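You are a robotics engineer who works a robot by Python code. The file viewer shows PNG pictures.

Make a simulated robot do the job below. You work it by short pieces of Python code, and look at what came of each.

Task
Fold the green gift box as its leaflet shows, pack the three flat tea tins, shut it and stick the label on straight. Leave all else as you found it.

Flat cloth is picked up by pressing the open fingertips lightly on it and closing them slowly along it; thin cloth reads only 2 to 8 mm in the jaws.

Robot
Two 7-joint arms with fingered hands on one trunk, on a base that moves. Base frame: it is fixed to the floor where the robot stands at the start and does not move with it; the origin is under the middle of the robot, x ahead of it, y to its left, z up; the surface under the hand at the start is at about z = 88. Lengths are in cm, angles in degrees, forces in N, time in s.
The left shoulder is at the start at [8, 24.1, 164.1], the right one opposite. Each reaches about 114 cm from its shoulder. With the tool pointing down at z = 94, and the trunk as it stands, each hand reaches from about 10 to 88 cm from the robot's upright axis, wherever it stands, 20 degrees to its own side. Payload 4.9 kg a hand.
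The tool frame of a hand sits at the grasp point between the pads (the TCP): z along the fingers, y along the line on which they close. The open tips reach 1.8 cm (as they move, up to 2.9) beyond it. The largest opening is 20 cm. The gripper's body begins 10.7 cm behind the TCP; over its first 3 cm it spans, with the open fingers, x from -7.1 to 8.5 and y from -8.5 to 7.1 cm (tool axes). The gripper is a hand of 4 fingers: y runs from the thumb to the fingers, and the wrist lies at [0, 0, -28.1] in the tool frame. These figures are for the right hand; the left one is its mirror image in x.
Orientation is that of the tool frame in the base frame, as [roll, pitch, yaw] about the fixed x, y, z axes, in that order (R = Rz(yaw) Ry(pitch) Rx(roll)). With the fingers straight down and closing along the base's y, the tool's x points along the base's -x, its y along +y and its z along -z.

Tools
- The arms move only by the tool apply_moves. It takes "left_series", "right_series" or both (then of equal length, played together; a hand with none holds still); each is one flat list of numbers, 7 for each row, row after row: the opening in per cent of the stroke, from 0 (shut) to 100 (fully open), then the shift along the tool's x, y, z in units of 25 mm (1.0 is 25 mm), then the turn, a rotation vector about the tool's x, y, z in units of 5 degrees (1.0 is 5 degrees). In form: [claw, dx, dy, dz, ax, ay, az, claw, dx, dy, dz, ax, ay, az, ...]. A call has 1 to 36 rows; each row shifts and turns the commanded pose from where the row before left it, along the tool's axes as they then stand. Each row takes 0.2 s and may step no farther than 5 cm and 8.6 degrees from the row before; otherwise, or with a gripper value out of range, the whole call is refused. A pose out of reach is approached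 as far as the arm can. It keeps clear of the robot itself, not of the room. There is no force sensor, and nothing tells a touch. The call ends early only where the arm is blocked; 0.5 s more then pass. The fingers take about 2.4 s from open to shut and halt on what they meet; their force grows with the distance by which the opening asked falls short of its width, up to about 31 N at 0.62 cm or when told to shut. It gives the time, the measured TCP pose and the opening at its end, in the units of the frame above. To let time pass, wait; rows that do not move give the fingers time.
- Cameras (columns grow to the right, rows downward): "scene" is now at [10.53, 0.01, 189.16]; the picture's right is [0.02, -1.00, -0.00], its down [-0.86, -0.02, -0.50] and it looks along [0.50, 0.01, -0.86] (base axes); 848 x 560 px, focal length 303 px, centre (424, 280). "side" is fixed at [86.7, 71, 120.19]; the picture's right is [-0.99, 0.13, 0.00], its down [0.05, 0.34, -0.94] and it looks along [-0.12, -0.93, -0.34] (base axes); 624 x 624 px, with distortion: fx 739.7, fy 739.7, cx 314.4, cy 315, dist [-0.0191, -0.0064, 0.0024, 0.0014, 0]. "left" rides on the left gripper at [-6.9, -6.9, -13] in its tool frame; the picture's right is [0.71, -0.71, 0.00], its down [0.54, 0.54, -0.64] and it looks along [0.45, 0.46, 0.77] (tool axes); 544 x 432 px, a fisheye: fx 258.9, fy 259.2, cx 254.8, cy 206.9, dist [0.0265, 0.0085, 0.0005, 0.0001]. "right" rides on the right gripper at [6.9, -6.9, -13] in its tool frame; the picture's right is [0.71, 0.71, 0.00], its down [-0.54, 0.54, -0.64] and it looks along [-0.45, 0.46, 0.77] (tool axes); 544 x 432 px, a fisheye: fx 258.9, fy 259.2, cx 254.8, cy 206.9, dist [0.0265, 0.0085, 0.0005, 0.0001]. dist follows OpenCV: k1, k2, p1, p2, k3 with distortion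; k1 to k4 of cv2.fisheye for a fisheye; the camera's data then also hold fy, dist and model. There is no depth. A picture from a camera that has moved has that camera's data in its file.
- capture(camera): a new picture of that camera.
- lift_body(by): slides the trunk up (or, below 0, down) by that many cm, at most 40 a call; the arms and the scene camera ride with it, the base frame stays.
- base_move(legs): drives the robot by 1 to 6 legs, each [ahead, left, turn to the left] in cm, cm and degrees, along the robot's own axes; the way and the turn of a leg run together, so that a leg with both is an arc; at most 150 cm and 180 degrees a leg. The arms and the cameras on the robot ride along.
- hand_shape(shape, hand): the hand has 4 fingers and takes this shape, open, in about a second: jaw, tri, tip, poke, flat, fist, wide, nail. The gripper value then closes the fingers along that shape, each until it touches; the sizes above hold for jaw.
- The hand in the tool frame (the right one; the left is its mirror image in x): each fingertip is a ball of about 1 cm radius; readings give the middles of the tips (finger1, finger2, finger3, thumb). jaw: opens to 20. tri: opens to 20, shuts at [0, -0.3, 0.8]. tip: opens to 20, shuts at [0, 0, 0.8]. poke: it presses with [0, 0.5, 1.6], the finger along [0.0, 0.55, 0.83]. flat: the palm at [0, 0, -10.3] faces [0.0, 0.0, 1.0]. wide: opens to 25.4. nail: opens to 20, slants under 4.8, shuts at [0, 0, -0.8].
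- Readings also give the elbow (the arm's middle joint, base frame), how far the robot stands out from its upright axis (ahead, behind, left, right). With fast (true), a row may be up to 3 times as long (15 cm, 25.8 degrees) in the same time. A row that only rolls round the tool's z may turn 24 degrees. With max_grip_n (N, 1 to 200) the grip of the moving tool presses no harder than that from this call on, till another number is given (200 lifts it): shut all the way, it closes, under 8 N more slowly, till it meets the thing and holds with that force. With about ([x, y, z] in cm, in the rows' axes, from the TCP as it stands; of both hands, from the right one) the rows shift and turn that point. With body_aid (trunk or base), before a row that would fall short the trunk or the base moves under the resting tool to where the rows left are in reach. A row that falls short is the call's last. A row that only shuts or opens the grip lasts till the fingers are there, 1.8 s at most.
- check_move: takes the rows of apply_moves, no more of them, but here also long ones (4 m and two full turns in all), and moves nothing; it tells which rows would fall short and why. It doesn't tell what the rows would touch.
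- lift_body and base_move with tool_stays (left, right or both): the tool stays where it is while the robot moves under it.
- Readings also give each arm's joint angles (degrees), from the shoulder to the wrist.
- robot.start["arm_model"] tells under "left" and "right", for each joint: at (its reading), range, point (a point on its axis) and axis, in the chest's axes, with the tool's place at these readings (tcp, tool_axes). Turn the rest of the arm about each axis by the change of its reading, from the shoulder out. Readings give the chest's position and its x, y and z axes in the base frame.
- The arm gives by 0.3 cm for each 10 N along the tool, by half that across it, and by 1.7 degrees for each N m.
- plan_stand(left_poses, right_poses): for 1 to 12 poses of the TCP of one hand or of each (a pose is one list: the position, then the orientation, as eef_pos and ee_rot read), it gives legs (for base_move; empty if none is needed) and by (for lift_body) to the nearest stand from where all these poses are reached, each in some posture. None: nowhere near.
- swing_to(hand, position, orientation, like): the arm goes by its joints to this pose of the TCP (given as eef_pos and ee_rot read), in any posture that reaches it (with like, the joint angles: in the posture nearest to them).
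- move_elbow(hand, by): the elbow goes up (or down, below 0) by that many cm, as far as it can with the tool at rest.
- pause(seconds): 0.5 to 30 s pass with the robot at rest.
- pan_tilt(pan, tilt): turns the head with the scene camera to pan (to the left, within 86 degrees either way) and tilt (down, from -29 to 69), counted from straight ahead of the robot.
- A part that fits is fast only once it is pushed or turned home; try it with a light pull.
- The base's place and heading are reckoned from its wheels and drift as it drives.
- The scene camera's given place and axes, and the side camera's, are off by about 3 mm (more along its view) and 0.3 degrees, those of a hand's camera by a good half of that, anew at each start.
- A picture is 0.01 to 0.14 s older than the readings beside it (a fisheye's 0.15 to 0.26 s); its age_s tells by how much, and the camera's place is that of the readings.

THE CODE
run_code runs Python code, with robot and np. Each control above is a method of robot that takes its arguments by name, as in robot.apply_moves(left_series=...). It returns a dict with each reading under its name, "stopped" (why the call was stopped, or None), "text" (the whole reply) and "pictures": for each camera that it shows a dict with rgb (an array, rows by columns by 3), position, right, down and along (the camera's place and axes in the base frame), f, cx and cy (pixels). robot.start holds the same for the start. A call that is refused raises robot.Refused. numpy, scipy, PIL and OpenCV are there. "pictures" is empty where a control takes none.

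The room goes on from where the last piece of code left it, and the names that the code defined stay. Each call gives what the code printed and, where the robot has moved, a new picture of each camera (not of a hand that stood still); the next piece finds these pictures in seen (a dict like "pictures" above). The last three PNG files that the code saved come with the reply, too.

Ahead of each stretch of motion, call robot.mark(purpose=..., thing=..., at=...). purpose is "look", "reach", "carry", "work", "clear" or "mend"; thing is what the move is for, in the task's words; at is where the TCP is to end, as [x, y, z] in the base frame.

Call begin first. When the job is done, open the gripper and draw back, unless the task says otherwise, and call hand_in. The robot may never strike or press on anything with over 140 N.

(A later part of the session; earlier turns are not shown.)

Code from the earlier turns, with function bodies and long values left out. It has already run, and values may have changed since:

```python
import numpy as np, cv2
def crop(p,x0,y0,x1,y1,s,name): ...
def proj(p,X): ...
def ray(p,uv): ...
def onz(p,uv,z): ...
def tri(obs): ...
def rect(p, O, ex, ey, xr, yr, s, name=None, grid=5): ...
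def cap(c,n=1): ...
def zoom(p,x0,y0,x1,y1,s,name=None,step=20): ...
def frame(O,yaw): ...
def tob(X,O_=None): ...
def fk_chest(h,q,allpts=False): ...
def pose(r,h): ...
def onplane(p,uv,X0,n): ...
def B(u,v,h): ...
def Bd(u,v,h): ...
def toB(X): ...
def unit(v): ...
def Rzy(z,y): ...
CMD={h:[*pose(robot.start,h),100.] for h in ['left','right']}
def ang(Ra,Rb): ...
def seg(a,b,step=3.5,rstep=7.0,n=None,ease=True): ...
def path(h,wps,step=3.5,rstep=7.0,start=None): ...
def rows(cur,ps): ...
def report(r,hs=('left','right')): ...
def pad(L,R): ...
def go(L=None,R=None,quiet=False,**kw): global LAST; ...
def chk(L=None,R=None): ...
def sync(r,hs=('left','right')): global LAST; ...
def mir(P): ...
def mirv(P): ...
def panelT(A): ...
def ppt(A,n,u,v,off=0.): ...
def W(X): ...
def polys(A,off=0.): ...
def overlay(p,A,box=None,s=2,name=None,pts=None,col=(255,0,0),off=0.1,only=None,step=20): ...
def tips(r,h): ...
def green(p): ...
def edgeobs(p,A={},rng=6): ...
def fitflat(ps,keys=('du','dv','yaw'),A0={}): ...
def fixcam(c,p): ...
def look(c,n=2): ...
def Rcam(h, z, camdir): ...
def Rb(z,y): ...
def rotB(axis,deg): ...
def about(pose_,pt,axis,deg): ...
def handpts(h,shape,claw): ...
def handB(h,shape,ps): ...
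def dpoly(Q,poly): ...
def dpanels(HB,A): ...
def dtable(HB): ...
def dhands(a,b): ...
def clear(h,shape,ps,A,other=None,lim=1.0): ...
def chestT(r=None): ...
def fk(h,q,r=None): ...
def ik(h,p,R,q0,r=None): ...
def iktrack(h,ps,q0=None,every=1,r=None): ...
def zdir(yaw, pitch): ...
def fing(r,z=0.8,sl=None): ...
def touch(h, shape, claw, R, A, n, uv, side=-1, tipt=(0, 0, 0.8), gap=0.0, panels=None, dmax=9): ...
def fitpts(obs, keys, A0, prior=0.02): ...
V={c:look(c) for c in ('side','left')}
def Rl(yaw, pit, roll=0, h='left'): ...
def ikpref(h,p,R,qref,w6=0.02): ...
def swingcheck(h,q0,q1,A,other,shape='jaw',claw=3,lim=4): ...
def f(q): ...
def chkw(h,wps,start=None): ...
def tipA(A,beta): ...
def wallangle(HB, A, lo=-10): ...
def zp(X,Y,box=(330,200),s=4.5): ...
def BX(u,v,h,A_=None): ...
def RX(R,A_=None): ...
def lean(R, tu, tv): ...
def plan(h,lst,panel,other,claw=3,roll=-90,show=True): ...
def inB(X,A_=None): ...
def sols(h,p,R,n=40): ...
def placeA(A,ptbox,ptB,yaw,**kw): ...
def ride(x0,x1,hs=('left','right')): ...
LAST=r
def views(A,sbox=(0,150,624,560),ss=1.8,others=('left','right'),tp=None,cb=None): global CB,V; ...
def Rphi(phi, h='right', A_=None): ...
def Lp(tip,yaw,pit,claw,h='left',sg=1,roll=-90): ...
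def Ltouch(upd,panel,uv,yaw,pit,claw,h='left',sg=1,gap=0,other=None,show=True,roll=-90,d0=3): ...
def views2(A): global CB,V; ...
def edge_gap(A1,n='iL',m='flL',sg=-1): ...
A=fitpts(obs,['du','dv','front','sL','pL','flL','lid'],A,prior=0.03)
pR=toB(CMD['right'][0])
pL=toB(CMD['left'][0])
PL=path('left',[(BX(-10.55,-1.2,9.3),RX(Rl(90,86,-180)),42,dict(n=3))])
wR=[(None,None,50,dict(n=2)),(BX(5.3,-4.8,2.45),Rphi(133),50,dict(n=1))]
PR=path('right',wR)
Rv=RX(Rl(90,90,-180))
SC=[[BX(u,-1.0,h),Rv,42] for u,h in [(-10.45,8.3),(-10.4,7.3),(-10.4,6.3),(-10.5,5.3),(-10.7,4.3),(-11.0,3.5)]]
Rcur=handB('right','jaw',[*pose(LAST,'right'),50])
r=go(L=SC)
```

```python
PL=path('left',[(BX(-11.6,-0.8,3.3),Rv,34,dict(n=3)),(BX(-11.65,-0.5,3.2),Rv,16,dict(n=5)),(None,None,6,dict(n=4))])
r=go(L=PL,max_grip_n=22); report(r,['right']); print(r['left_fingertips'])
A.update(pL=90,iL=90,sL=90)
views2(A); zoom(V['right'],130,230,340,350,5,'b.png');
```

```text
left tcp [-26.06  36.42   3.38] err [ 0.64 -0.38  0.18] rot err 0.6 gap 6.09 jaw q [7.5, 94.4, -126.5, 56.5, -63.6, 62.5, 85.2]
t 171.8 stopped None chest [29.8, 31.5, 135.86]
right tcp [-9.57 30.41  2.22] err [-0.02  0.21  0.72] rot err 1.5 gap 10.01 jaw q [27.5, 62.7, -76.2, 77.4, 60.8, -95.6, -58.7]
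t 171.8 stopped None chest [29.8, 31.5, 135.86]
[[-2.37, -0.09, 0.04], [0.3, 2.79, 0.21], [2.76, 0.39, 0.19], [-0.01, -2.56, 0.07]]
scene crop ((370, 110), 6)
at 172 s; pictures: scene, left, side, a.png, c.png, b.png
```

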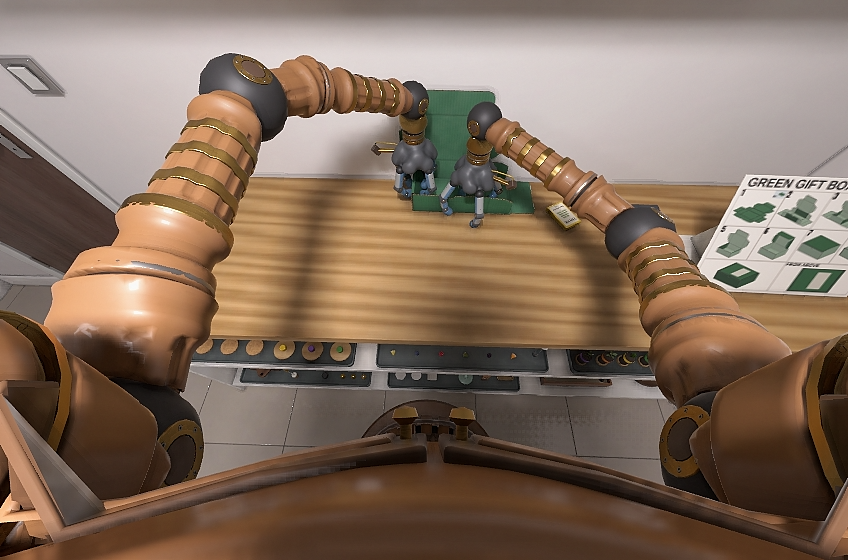

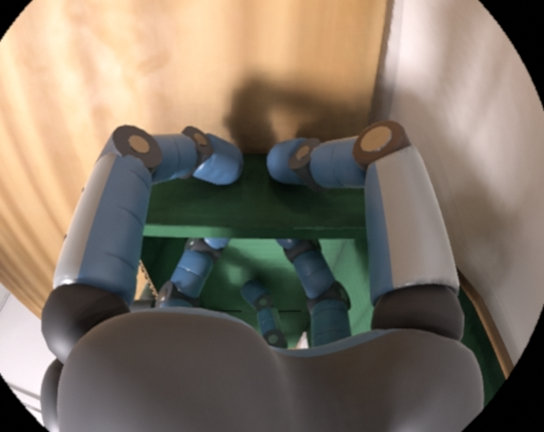

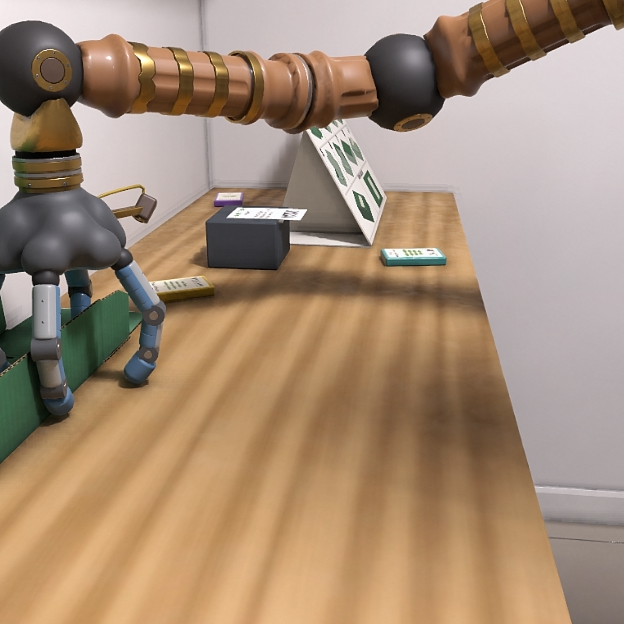

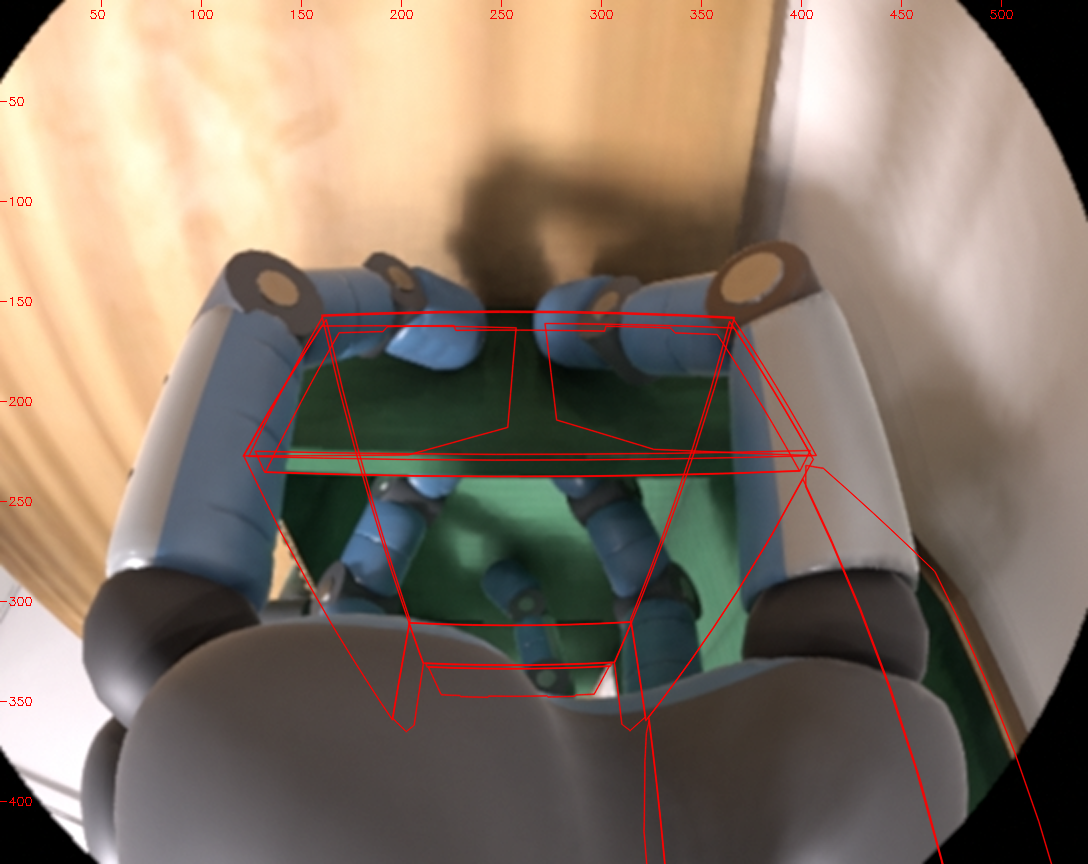

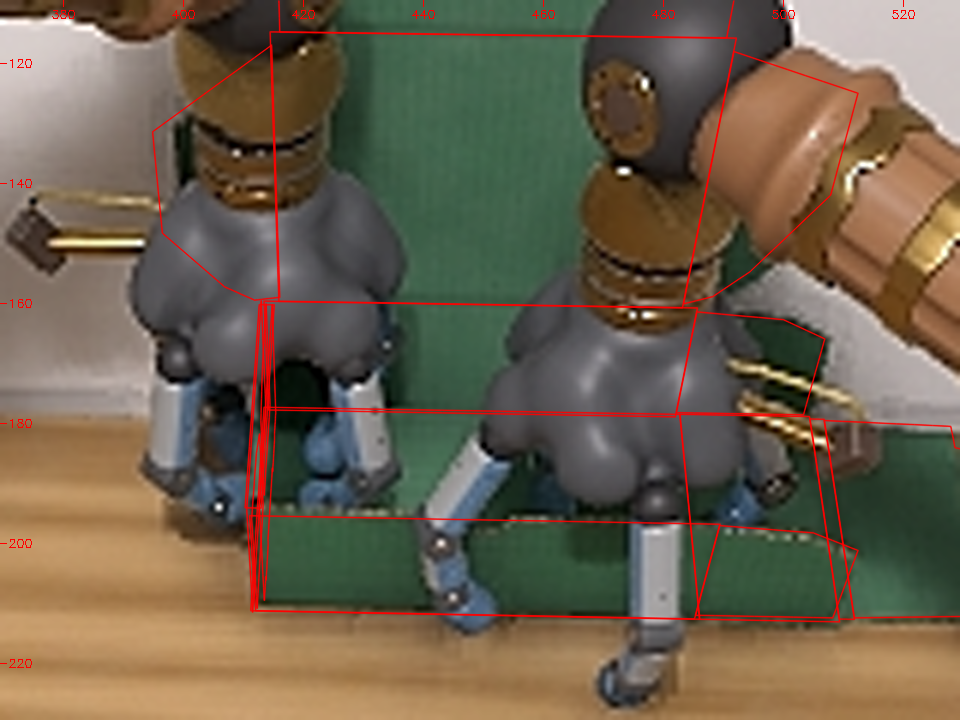

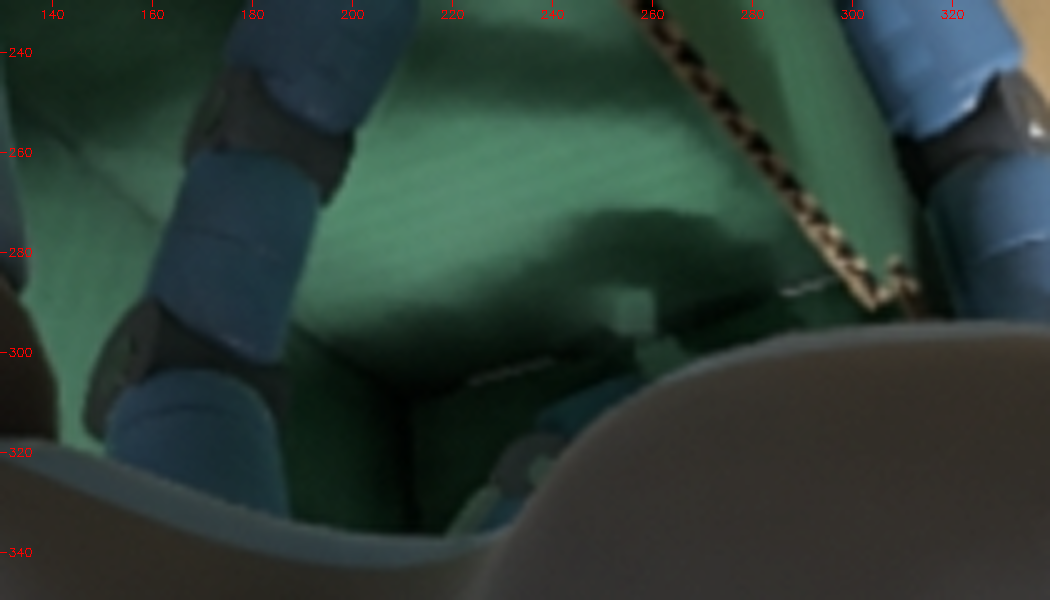

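```python
rr=look('right',5); sc=look('scene',5)
def bright(p,g=0.6):
    q=dict(p); q['rgb']=(255*(np.asarray(p['rgb'],float)/255)**g).astype(np.uint8); return q
pts=np.array([BX(-11.25,v,0.24) for v in (-5.3,-2.8,2.8,5.3)]+[BX(-10.25,v,0.24) for v in (-5.3,-2.8,2.8,5.3)]+[BX(-11.6,7.6,0.24)])
print(proj(rr,pts).round(1))
zoom(bright(rr),190,255,320,340,8,'a.png')
zoom(bright(sc),385,150,455,220,12,'b.png')
print(inB(tips(LAST,'left')).round(2))
for px in ((224,306),(240,301.5),(286,288.5),(297,285.5)): print(px,inB(onz(rr,np.array(px,float),88.3)).round(2))
```

```text
[[316.8 290.4]
 [296.7 296.9]
 [254.8 309.1]
 [237.9 313.6]
 [313.8 286.7]
 [293.2 293.4]
 [250.6 306. ]
 [233.4 310.6]
 [224.8 318.2]]
[[-12.75  -2.49   3.32]
 [ -8.83  -2.64   3.19]
 [ -8.79   0.8    3.21]
 [-12.83   0.93   3.29]]
(224, 306) [-8.56  5.53  0.3 ]
(240, 301.5) [-8.54  3.21  0.3 ]
(286, 288.5) [-8.71 -2.61  0.3 ]
(297, 285.5) [-8.82 -3.87  0.3 ]
at 172 s; pictures: a.png, b.png
```

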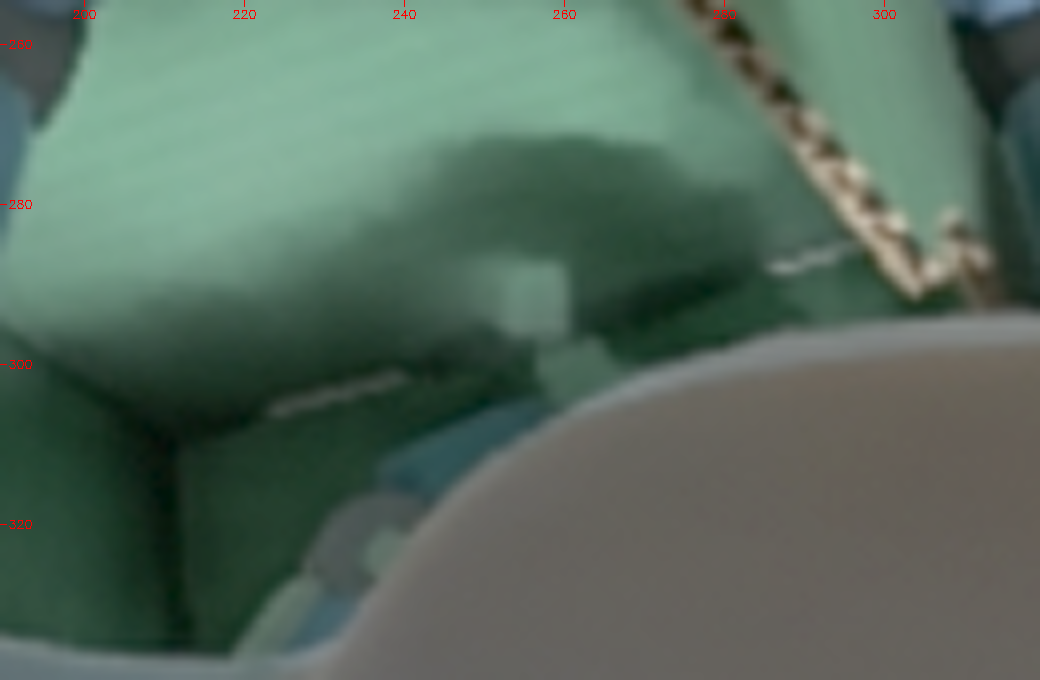

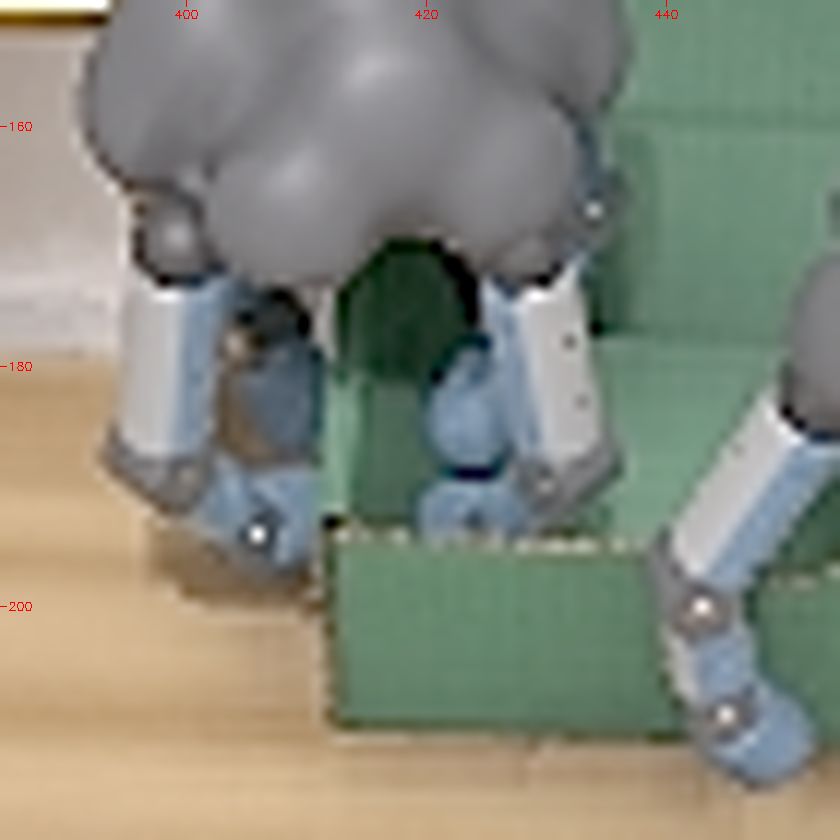

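```python
PL=path('left',[(BX(-11.2,-0.5,3.1),Rv,26,dict(n=3)),(BX(-11.2,-0.4,2.3),Rv,26,dict(n=2)),(BX(-11.6,-0.3,2.15),Rv,0,dict(n=3)),(BX(-11.7,-0.3,1.9),Rv,0,dict(n=5))])
r=go(L=PL,max_grip_n=200); report(r,['right']); print(r['left_fingertips']); print(inB(tips(LAST,'left')).round(2))
rr=look('right',4); sc=look('scene',4)
zoom(bright(rr),190,255,320,340,8,'a.png')
zoom(bright(sc),385,150,455,220,12,'b.png');
```

```text
left tcp [-26.39  37.07   3.12] err [0.36 0.07 1.22] rot err 0.7 gap 4.63 jaw q [6.9, 93.6, -126.7, 54.7, -63.9, 62.7, 84.8]
t 174.5 stopped None chest [29.53, 31.64, 135.96]
right tcp [-9.54 30.42  2.2 ] err [0.01 0.22 0.7 ] rot err 1.3 gap 10.03 jaw q [27.3, 62.7, -76.1, 76.8, 60.9, -95.5, -58.8]
t 174.5 stopped None chest [29.53, 31.64, 135.96]
[[-1.4, -0.34, -0.16], [0.29, 1.29, -0.3], [1.33, 0.46, -0.38], [0.0, -1.66, -0.24]]
[[-12.56  -0.99   3.27]
 [-10.22  -0.93   3.42]
 [-10.08   0.4    3.51]
 [-12.52   0.93   3.37]]
at 175 s; pictures: scene, left, side, a.png, b.png
```

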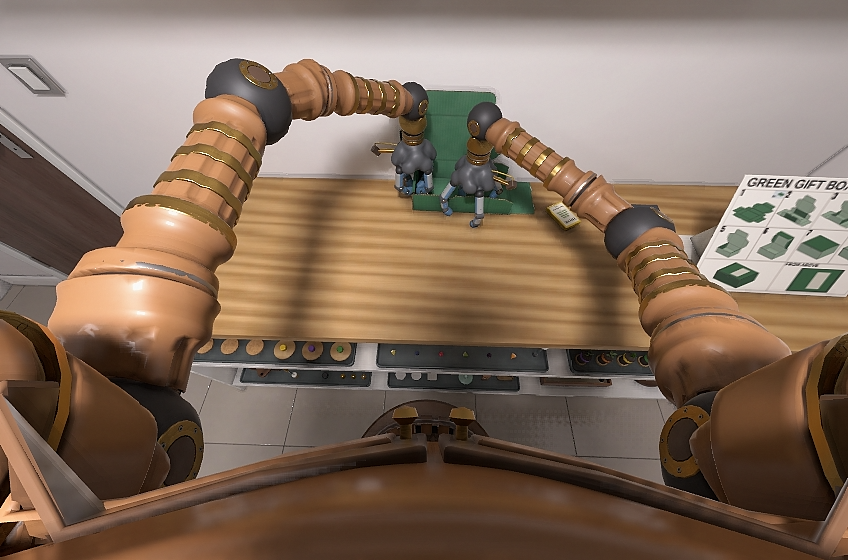

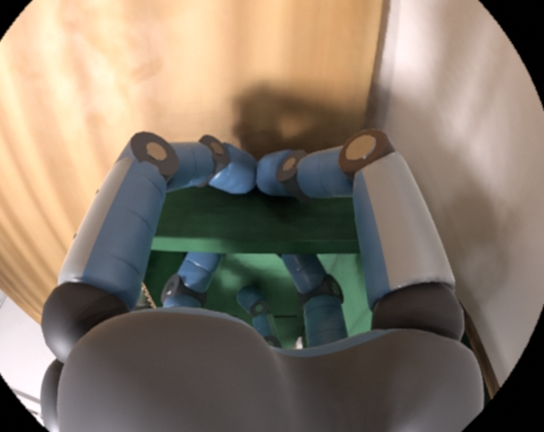

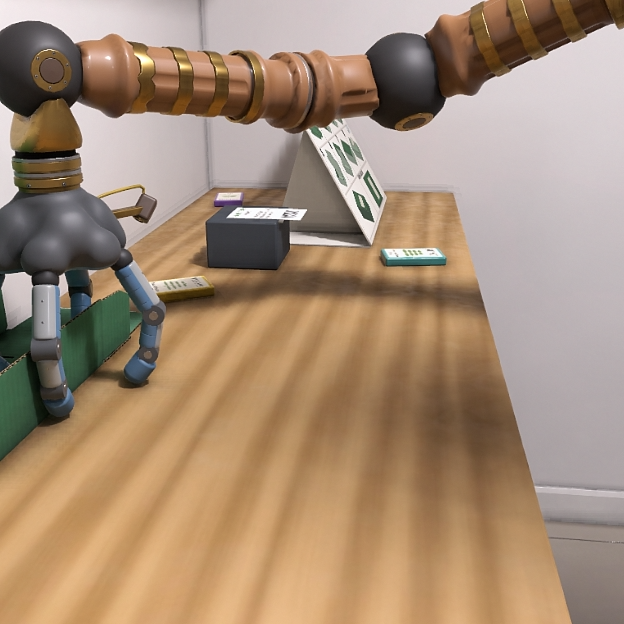

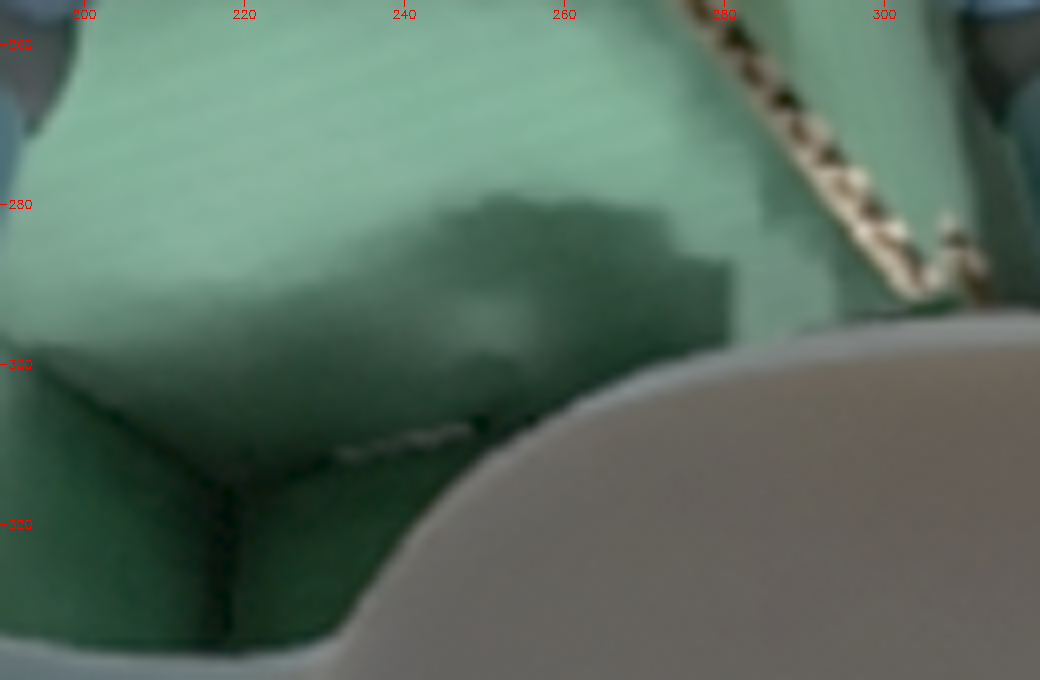

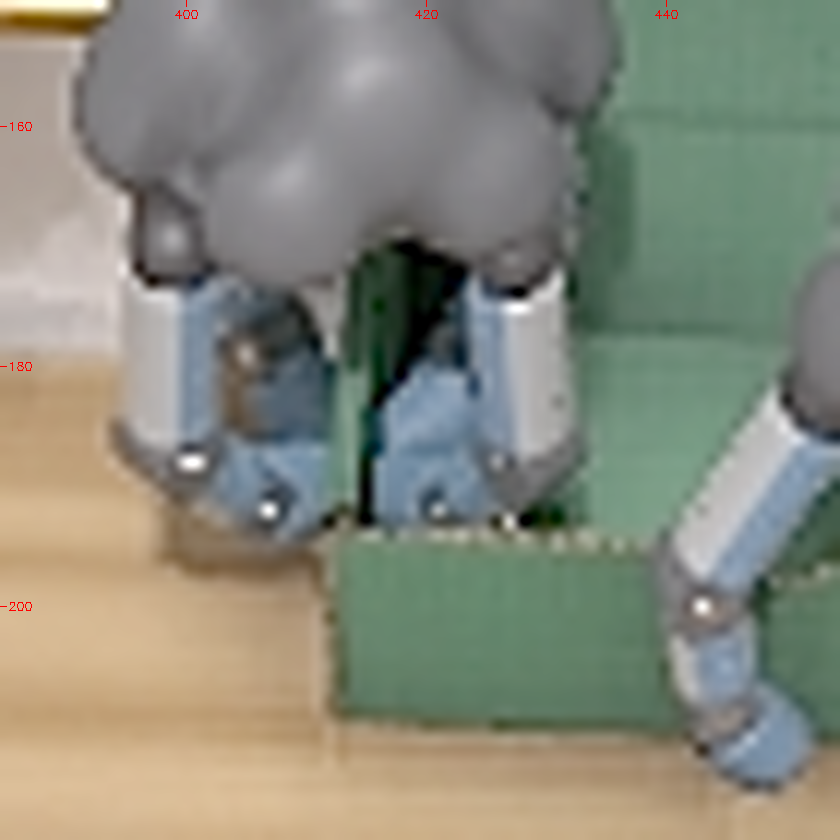

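```python
PL=path('left',[(BX(-11.5,-0.3,3.0),Rv,0,dict(n=2)),(BX(-11.4,-0.6,3.3),Rv,42,dict(n=2)),(None,None,42,dict(n=5))])
robot.mark(purpose='clear',thing='left side wall of the gift box',at=list(PL[-1][0]))
r=go(L=PL); report(r,['right']); print(inB(tips(LAST,'left')).round(2))
views2(A)
rr=look('right',4); sc=look('scene',4)
zoom(bright(rr),190,255,320,340,8,'b.png')
zoom(bright(sc),375,110,465,220,8,'c.png');
```

```text
left tcp [-26.27  36.73   3.43] err [0.18 0.03 0.13] rot err 0.2 gap 8.47 jaw q [7.3, 94.4, -126.8, 56.3, -64.0, 62.8, 85.6]
t 177.5 stopped None chest [29.82, 31.67, 135.96]
right tcp [-9.54 30.46  2.18] err [0.01 0.26 0.68] rot err 1.1 gap 10.09 jaw q [27.5, 62.7, -76.2, 77.3, 60.8, -95.7, -58.4]
t 177.5 stopped None chest [29.82, 31.67, 135.96]
[[-14.91  -4.3    2.65]
 [ -7.59  -4.19   2.63]
 [ -7.63   3.11   2.63]
 [-14.85   3.11   2.66]]
scene crop ((370, 110), 6)
at 178 s; pictures: scene, left, side, a.png, b.png, c.png
```

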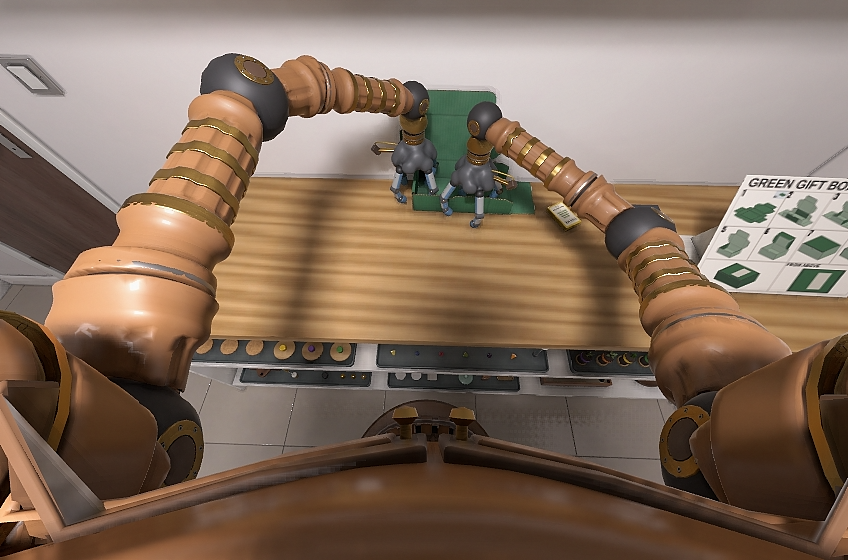

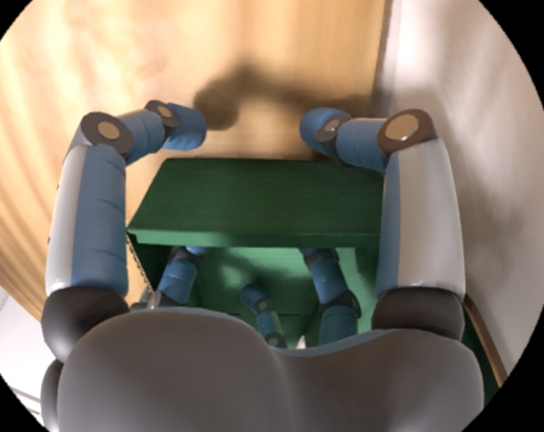

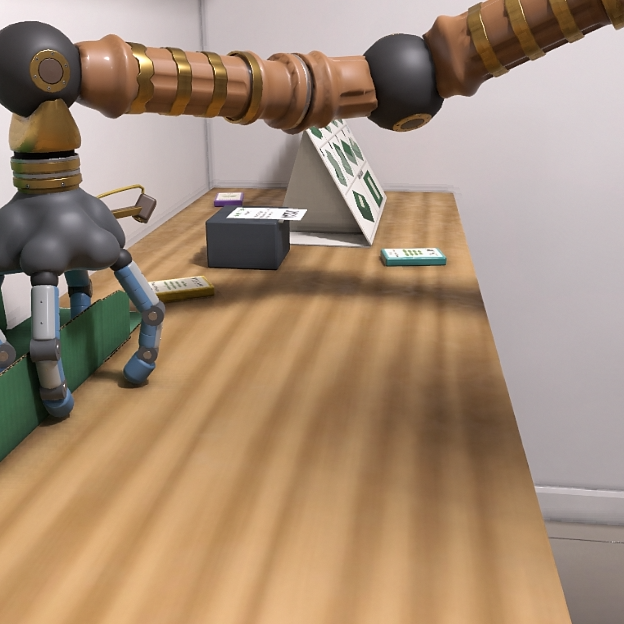

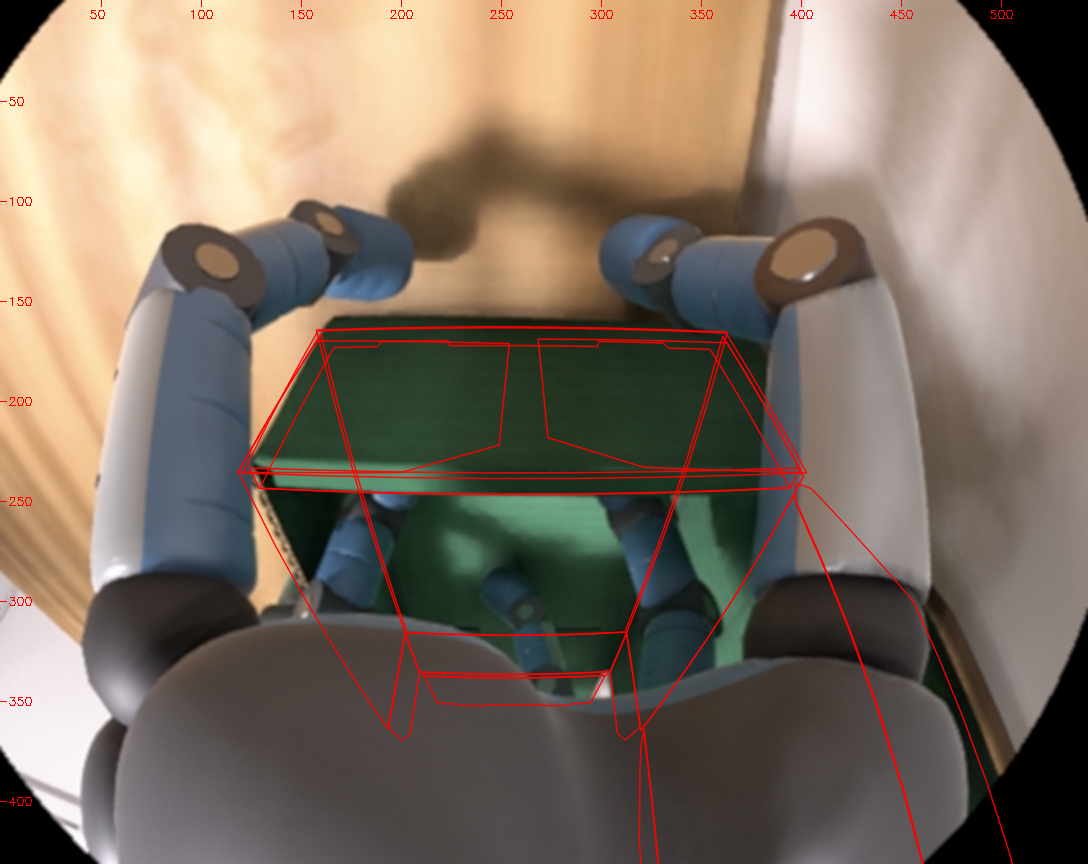

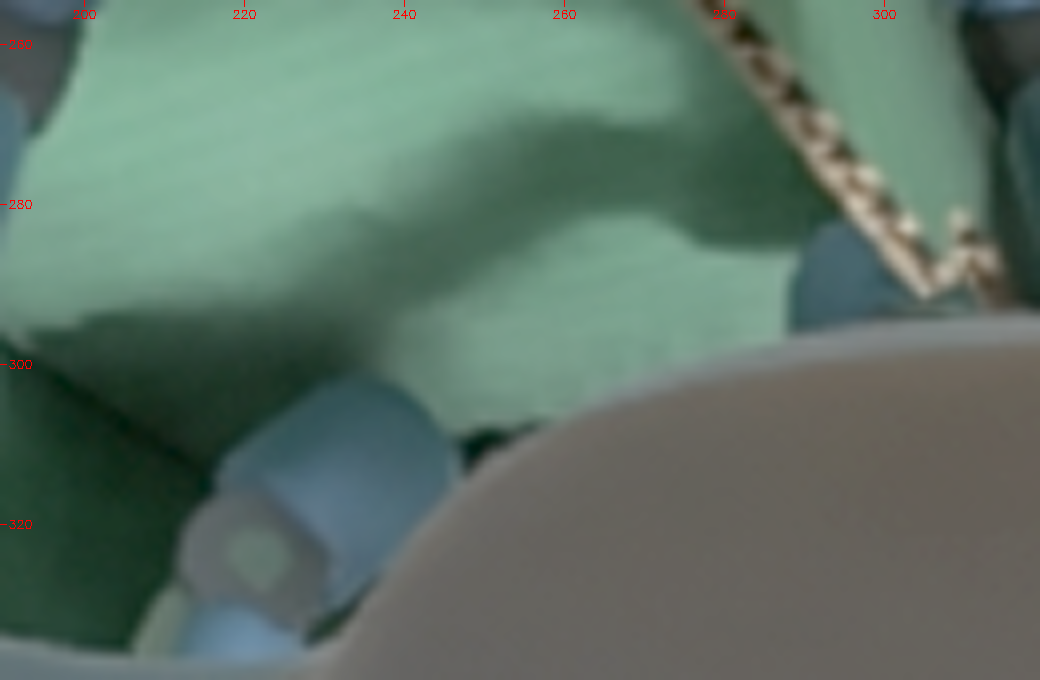

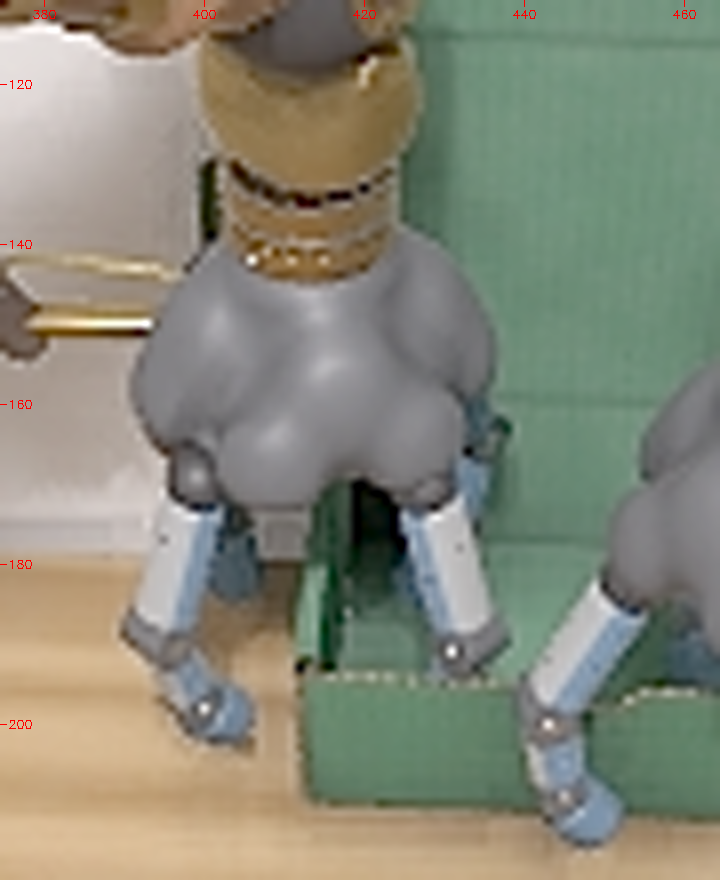

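```python
PL=path('left',[(BX(-11.55,-0.6,3.6),Rv,8,dict(n=6)),(None,None,8,dict(n=2))])
pR=toB(CMD['right'][0])
PR=path('right',[(None,None,50,dict(n=4)),(B(pR[0],pR[1]-0.3,6),None,50,dict(n=2)),(B(pR[0]+0.5,pR[1]-0.8,11.5),None,45,dict(n=2))])
robot.mark(purpose='reach',thing='gift box, by its left wall',at=list(PL[-1][0]))
r=go(L=PL,R=PR,max_grip_n=12); print(inB(tips(LAST,'left')).round(2))
x0=np.array(LAST['robot x, y, heading'],float)
robot.mark(purpose='carry',thing='gift box, to the front edge of the table',at=list(B(-29,-3.5,3.6)))
r=robot.base_move(legs=[[-14.6,1,0]]); x1=np.array(r['robot x, y, heading'],float); ride(x0,x1); LAST=r; report(r)
d=toB(np.r_[x1[:2],88])-toB(np.r_[x0[:2],88]); print(d, toB(np.r_[x1[:2],88]),x1)
A['du']+=d[0]; A['dv']+=d[1]; A.update(back=88,lid=-5,front=88)
views(A)
```

```text
left tcp [-26.62  36.88   3.57] err [-0.02  0.18 -0.03] rot err 0.2 gap 1.82 jaw q [7.9, 95.2, -126.7, 57.4, -64.0, 62.9, 85.9]
right tcp [-9.37 29.51 11.35] err [-0.32  0.11 -0.15] rot err 0.2 gap 9.07 jaw q [28.1, 67.8, -71.9, 82.5, 66.6, -103.7, -55.1]
t 181.8 stopped None chest [29.94, 31.59, 135.76]
[[-12.81  -1.5    2.9 ]
 [-10.23  -1.57   2.89]
 [-10.38   0.7    2.9 ]
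 [-12.78   0.78   2.84]]
left tcp [-27.42  22.2    3.6 ] err [-0.37  0.24  0.  ] rot err 0.8 gap 1.88 jaw q [7.8, 95.1, -126.7, 57.2, -63.9, 62.9, 85.8]
right tcp [-10.16  14.93  11.6 ] err [-0.6   0.42  0.1 ] rot err 0.7 gap 9.07 jaw q [28.2, 67.7, -71.9, 82.6, 66.6, -103.7, -55.1]
t 183.8 stopped None chest [16.11, 35.93, 135.64]
[ -1.18576709 -14.78811876   0.        ] [-21.37327056 -62.18511507   0.        ] [ 15.18  36.4  -14.  ]
scene crop ((340, 70), 4.5)
at 184 s; pictures: scene, right, left, side, a.png, b.png, c.png
```

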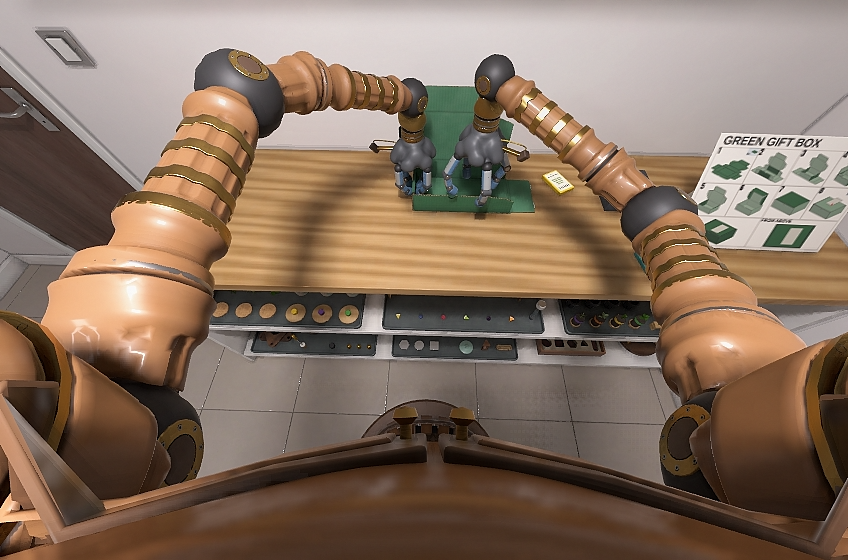

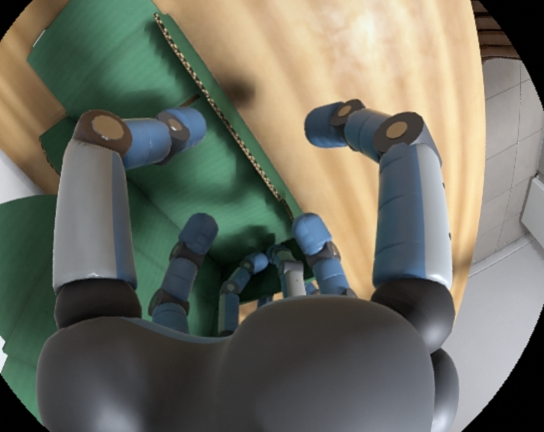

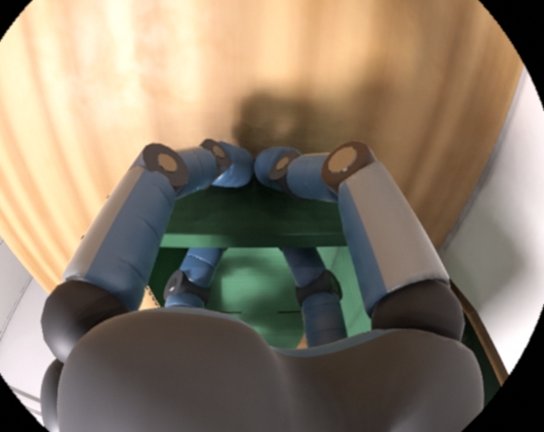

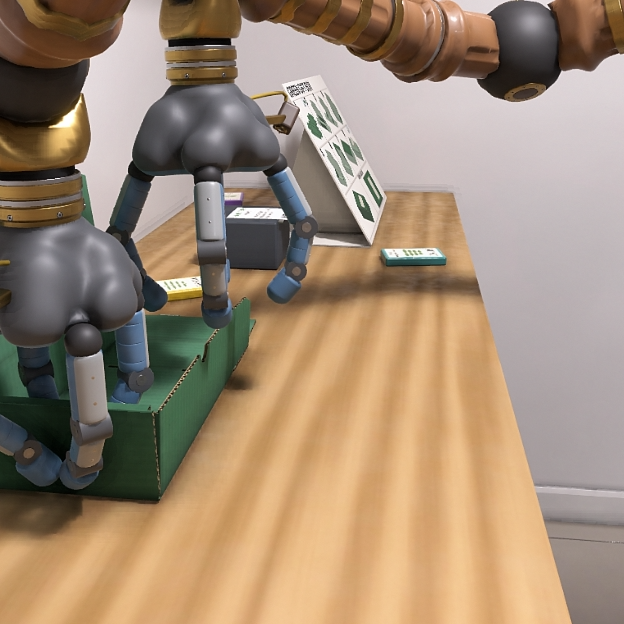

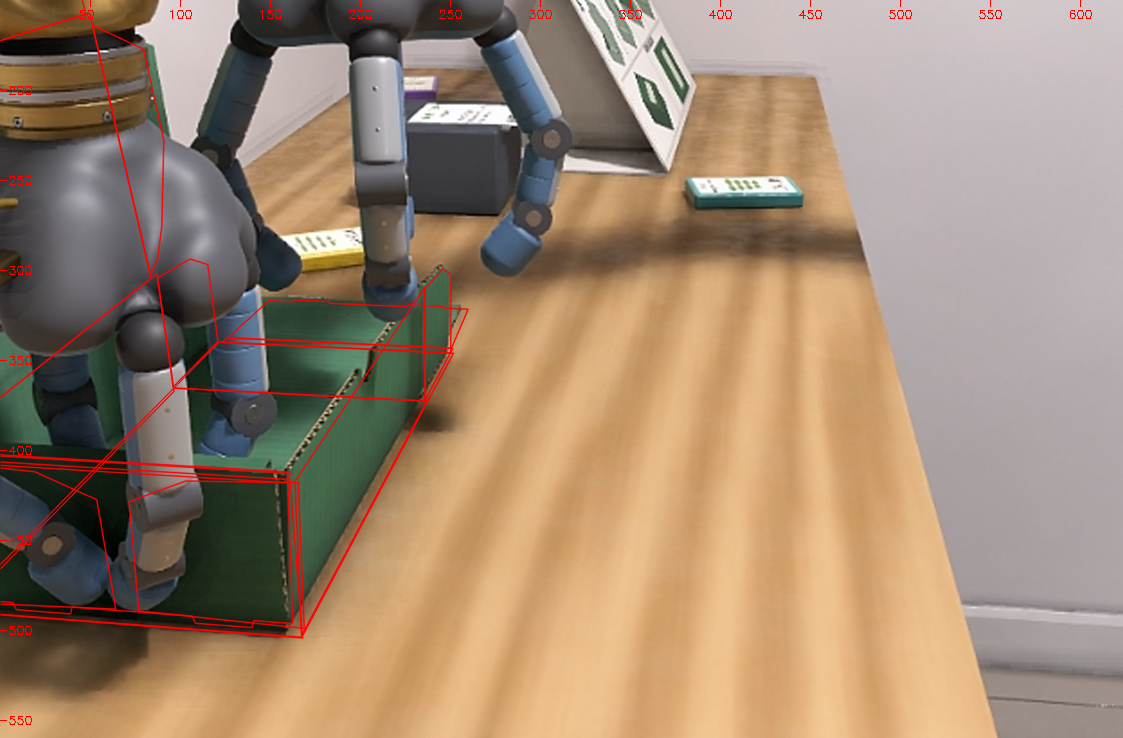

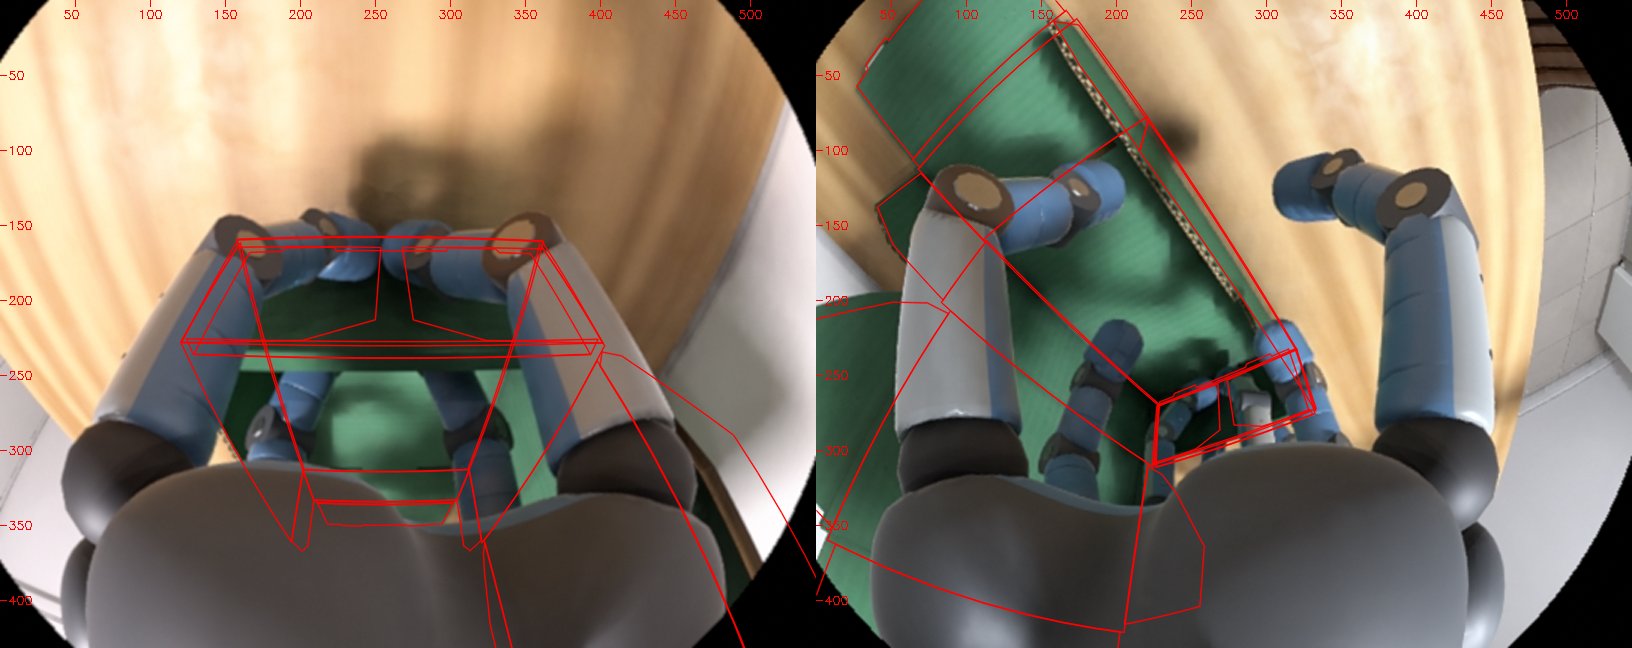

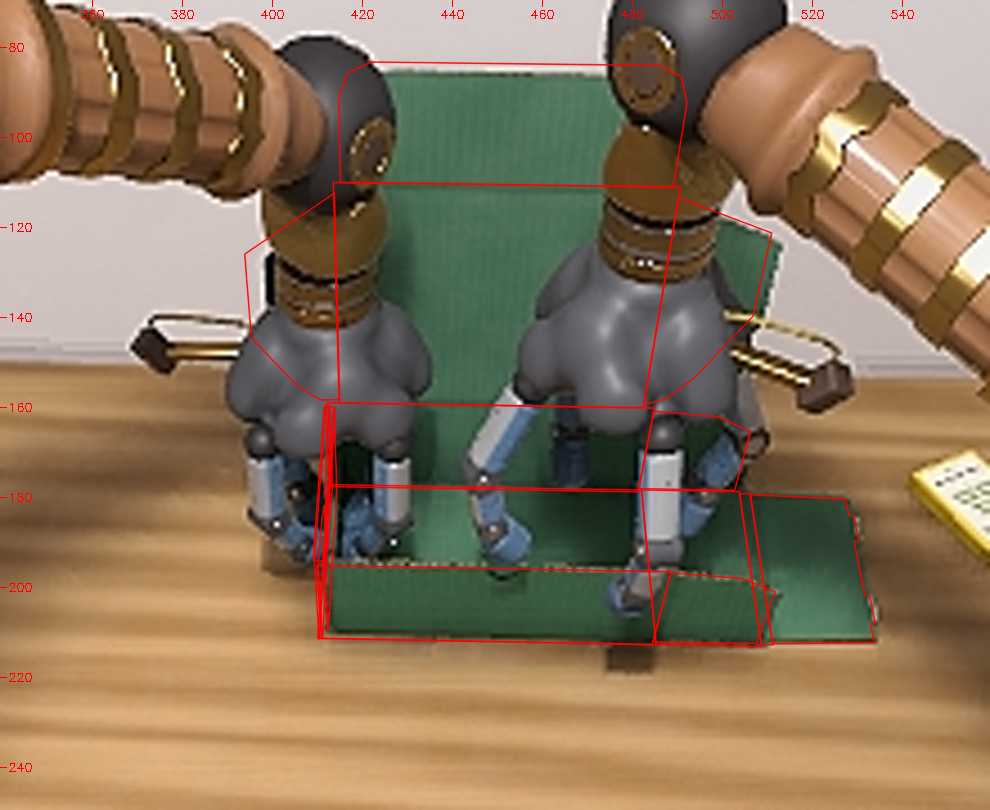

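```python
sync(LAST); CMD['left'][0]=CMD['left'][0]
A.update(du=-15.85,dv=22.75,yaw=0.0,back=89,front=89,lid=-7)
Ls=[inB(CMD['left'][0]),rotB((0,0,1),-A['yaw'])@CMD['left'][1]]; print(Ls[0].round(2),inB(CMD['right'][0]).round(2))
A0=dict(A); A1=dict(A,du=-18,dv=-5.6,yaw=-11.5)
def mix(a,b,t): return dict(a,**{k:a[k]+(b[k]-a[k])*t for k in ('du','dv','yaw')})
PL=[];PR=[]
r0=inB(CMD['right'][0]); N=14
for i in range(1,N+1):
    t=i/N; At=mix(A0,A1,t)
    PL.append([BX(Ls[0][0],Ls[0][1],Ls[0][2]-0.15*min(1,i/2),At),RX(Ls[1],At),8])
    s=min(1,t/0.6); s2=max(0,(t-0.5)/0.5)
    PR.append([BX(r0[0]+(19.6-r0[0])*s,r0[1]+(-0.8-r0[1])*s2,11.5,At),Rphi(104-14*t,'right',At),45+(97-45)*s2])
    print(i,clear('right','jaw',PR[-1],At,handB('left','jaw',PL[-1]),1.5))
print(chkw('left',PL[:7]),chkw('right',PR[:7]))
```

```text
[-11.57  -0.55   3.6 ] [ 5.69 -7.82 11.6 ]
1  hands:6.4(f2p/f2p)
2  hands:7.7(f2p/f2p)
3  hands:9.1(f2p/f2p)
4  hands:10.5(f2p/palm)
5  hands:11.8(f2p/palm)
6  hands:13.2(f2p/palm)
7  hands:14.6(f2p/palm)
8  hands:15.6(f2p/palm)
9  hands:15.7(f2p/palm)
10  hands:15.3(f2p/palm)
11  hands:14.8(f2m/palm)
12  hands:14.2(f2m/palm)
13  flR:1.4(f3m@19.4,20.8+) hands:13.6(f2m/palm)
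14  flR:1.2(f3m@19.6,22.9+) hands:13.1(f2d/palm)
every row is in reach every row is in reach
at 184 s; pictures: scene, side
```

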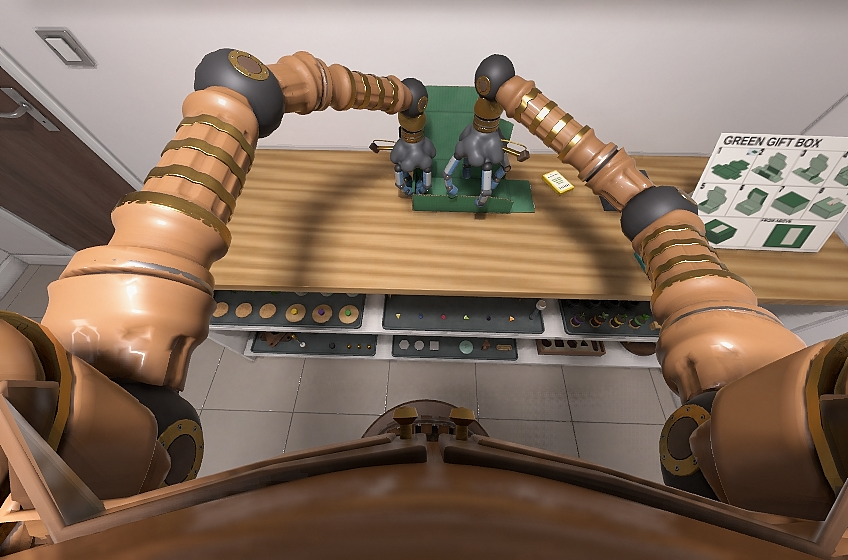

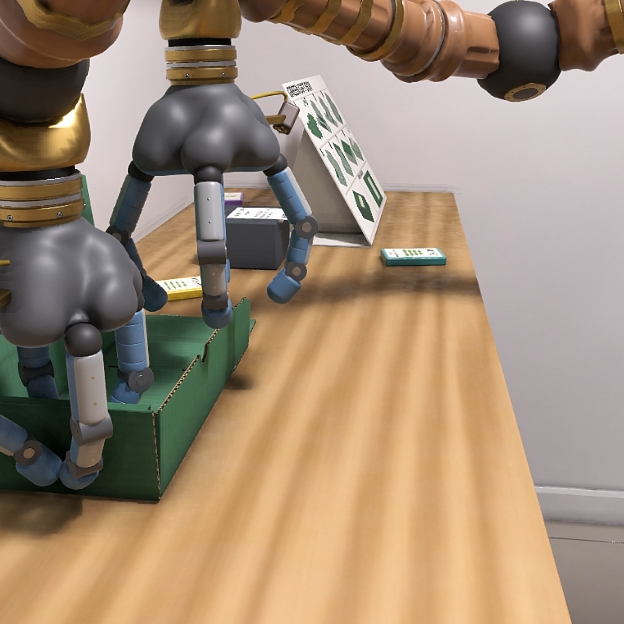

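```python
r=go(L=PL[:7],R=PR[:7])
keepC={h:[x.copy() if hasattr(x,'copy') else x for x in CMD[h]] for h in CMD}
r=robot.lift_body(by=17,tool_stays='both'); print(r['stopped']); sync(r); report(r)
A=mix(A0,A1,0.5)
views(A)
```

```text
left tcp [-28.47   9.16   3.55] err [ 0.02 -0.02  0.1 ] rot err 0.2 gap 1.91 jaw q [18.0, 103.1, -126.8, 89.6, -74.1, 54.3, 101.0]
right tcp [-0.26 -1.08 11.38] err [ 0.25 -0.14 -0.12] rot err 0.2 gap 9.07 jaw q [53.2, 72.5, -87.9, 115.9, 75.0, -99.3, -29.3]
t 186.4 stopped None chest [16.05, 35.99, 135.4]
None
left tcp [-28.5    9.11   3.53] err [0. 0. 0.] rot err 0.0 gap 1.86 jaw q [12.7, 87.5, -133.9, 76.3, -80.8, 46.8, 99.9]
right tcp [-0.24 -0.99 11.32] err [0. 0. 0.] rot err 0.0 gap 9.07 jaw q [54.7, 63.1, -102.0, 107.2, 60.8, -87.5, -34.5]
t 189.6 stopped None chest [16.01, 35.89, 152.58]
scene crop ((330, 140), 4.5)
at 190 s; pictures: scene, right, left, side, a.png, b.png, c.png
```

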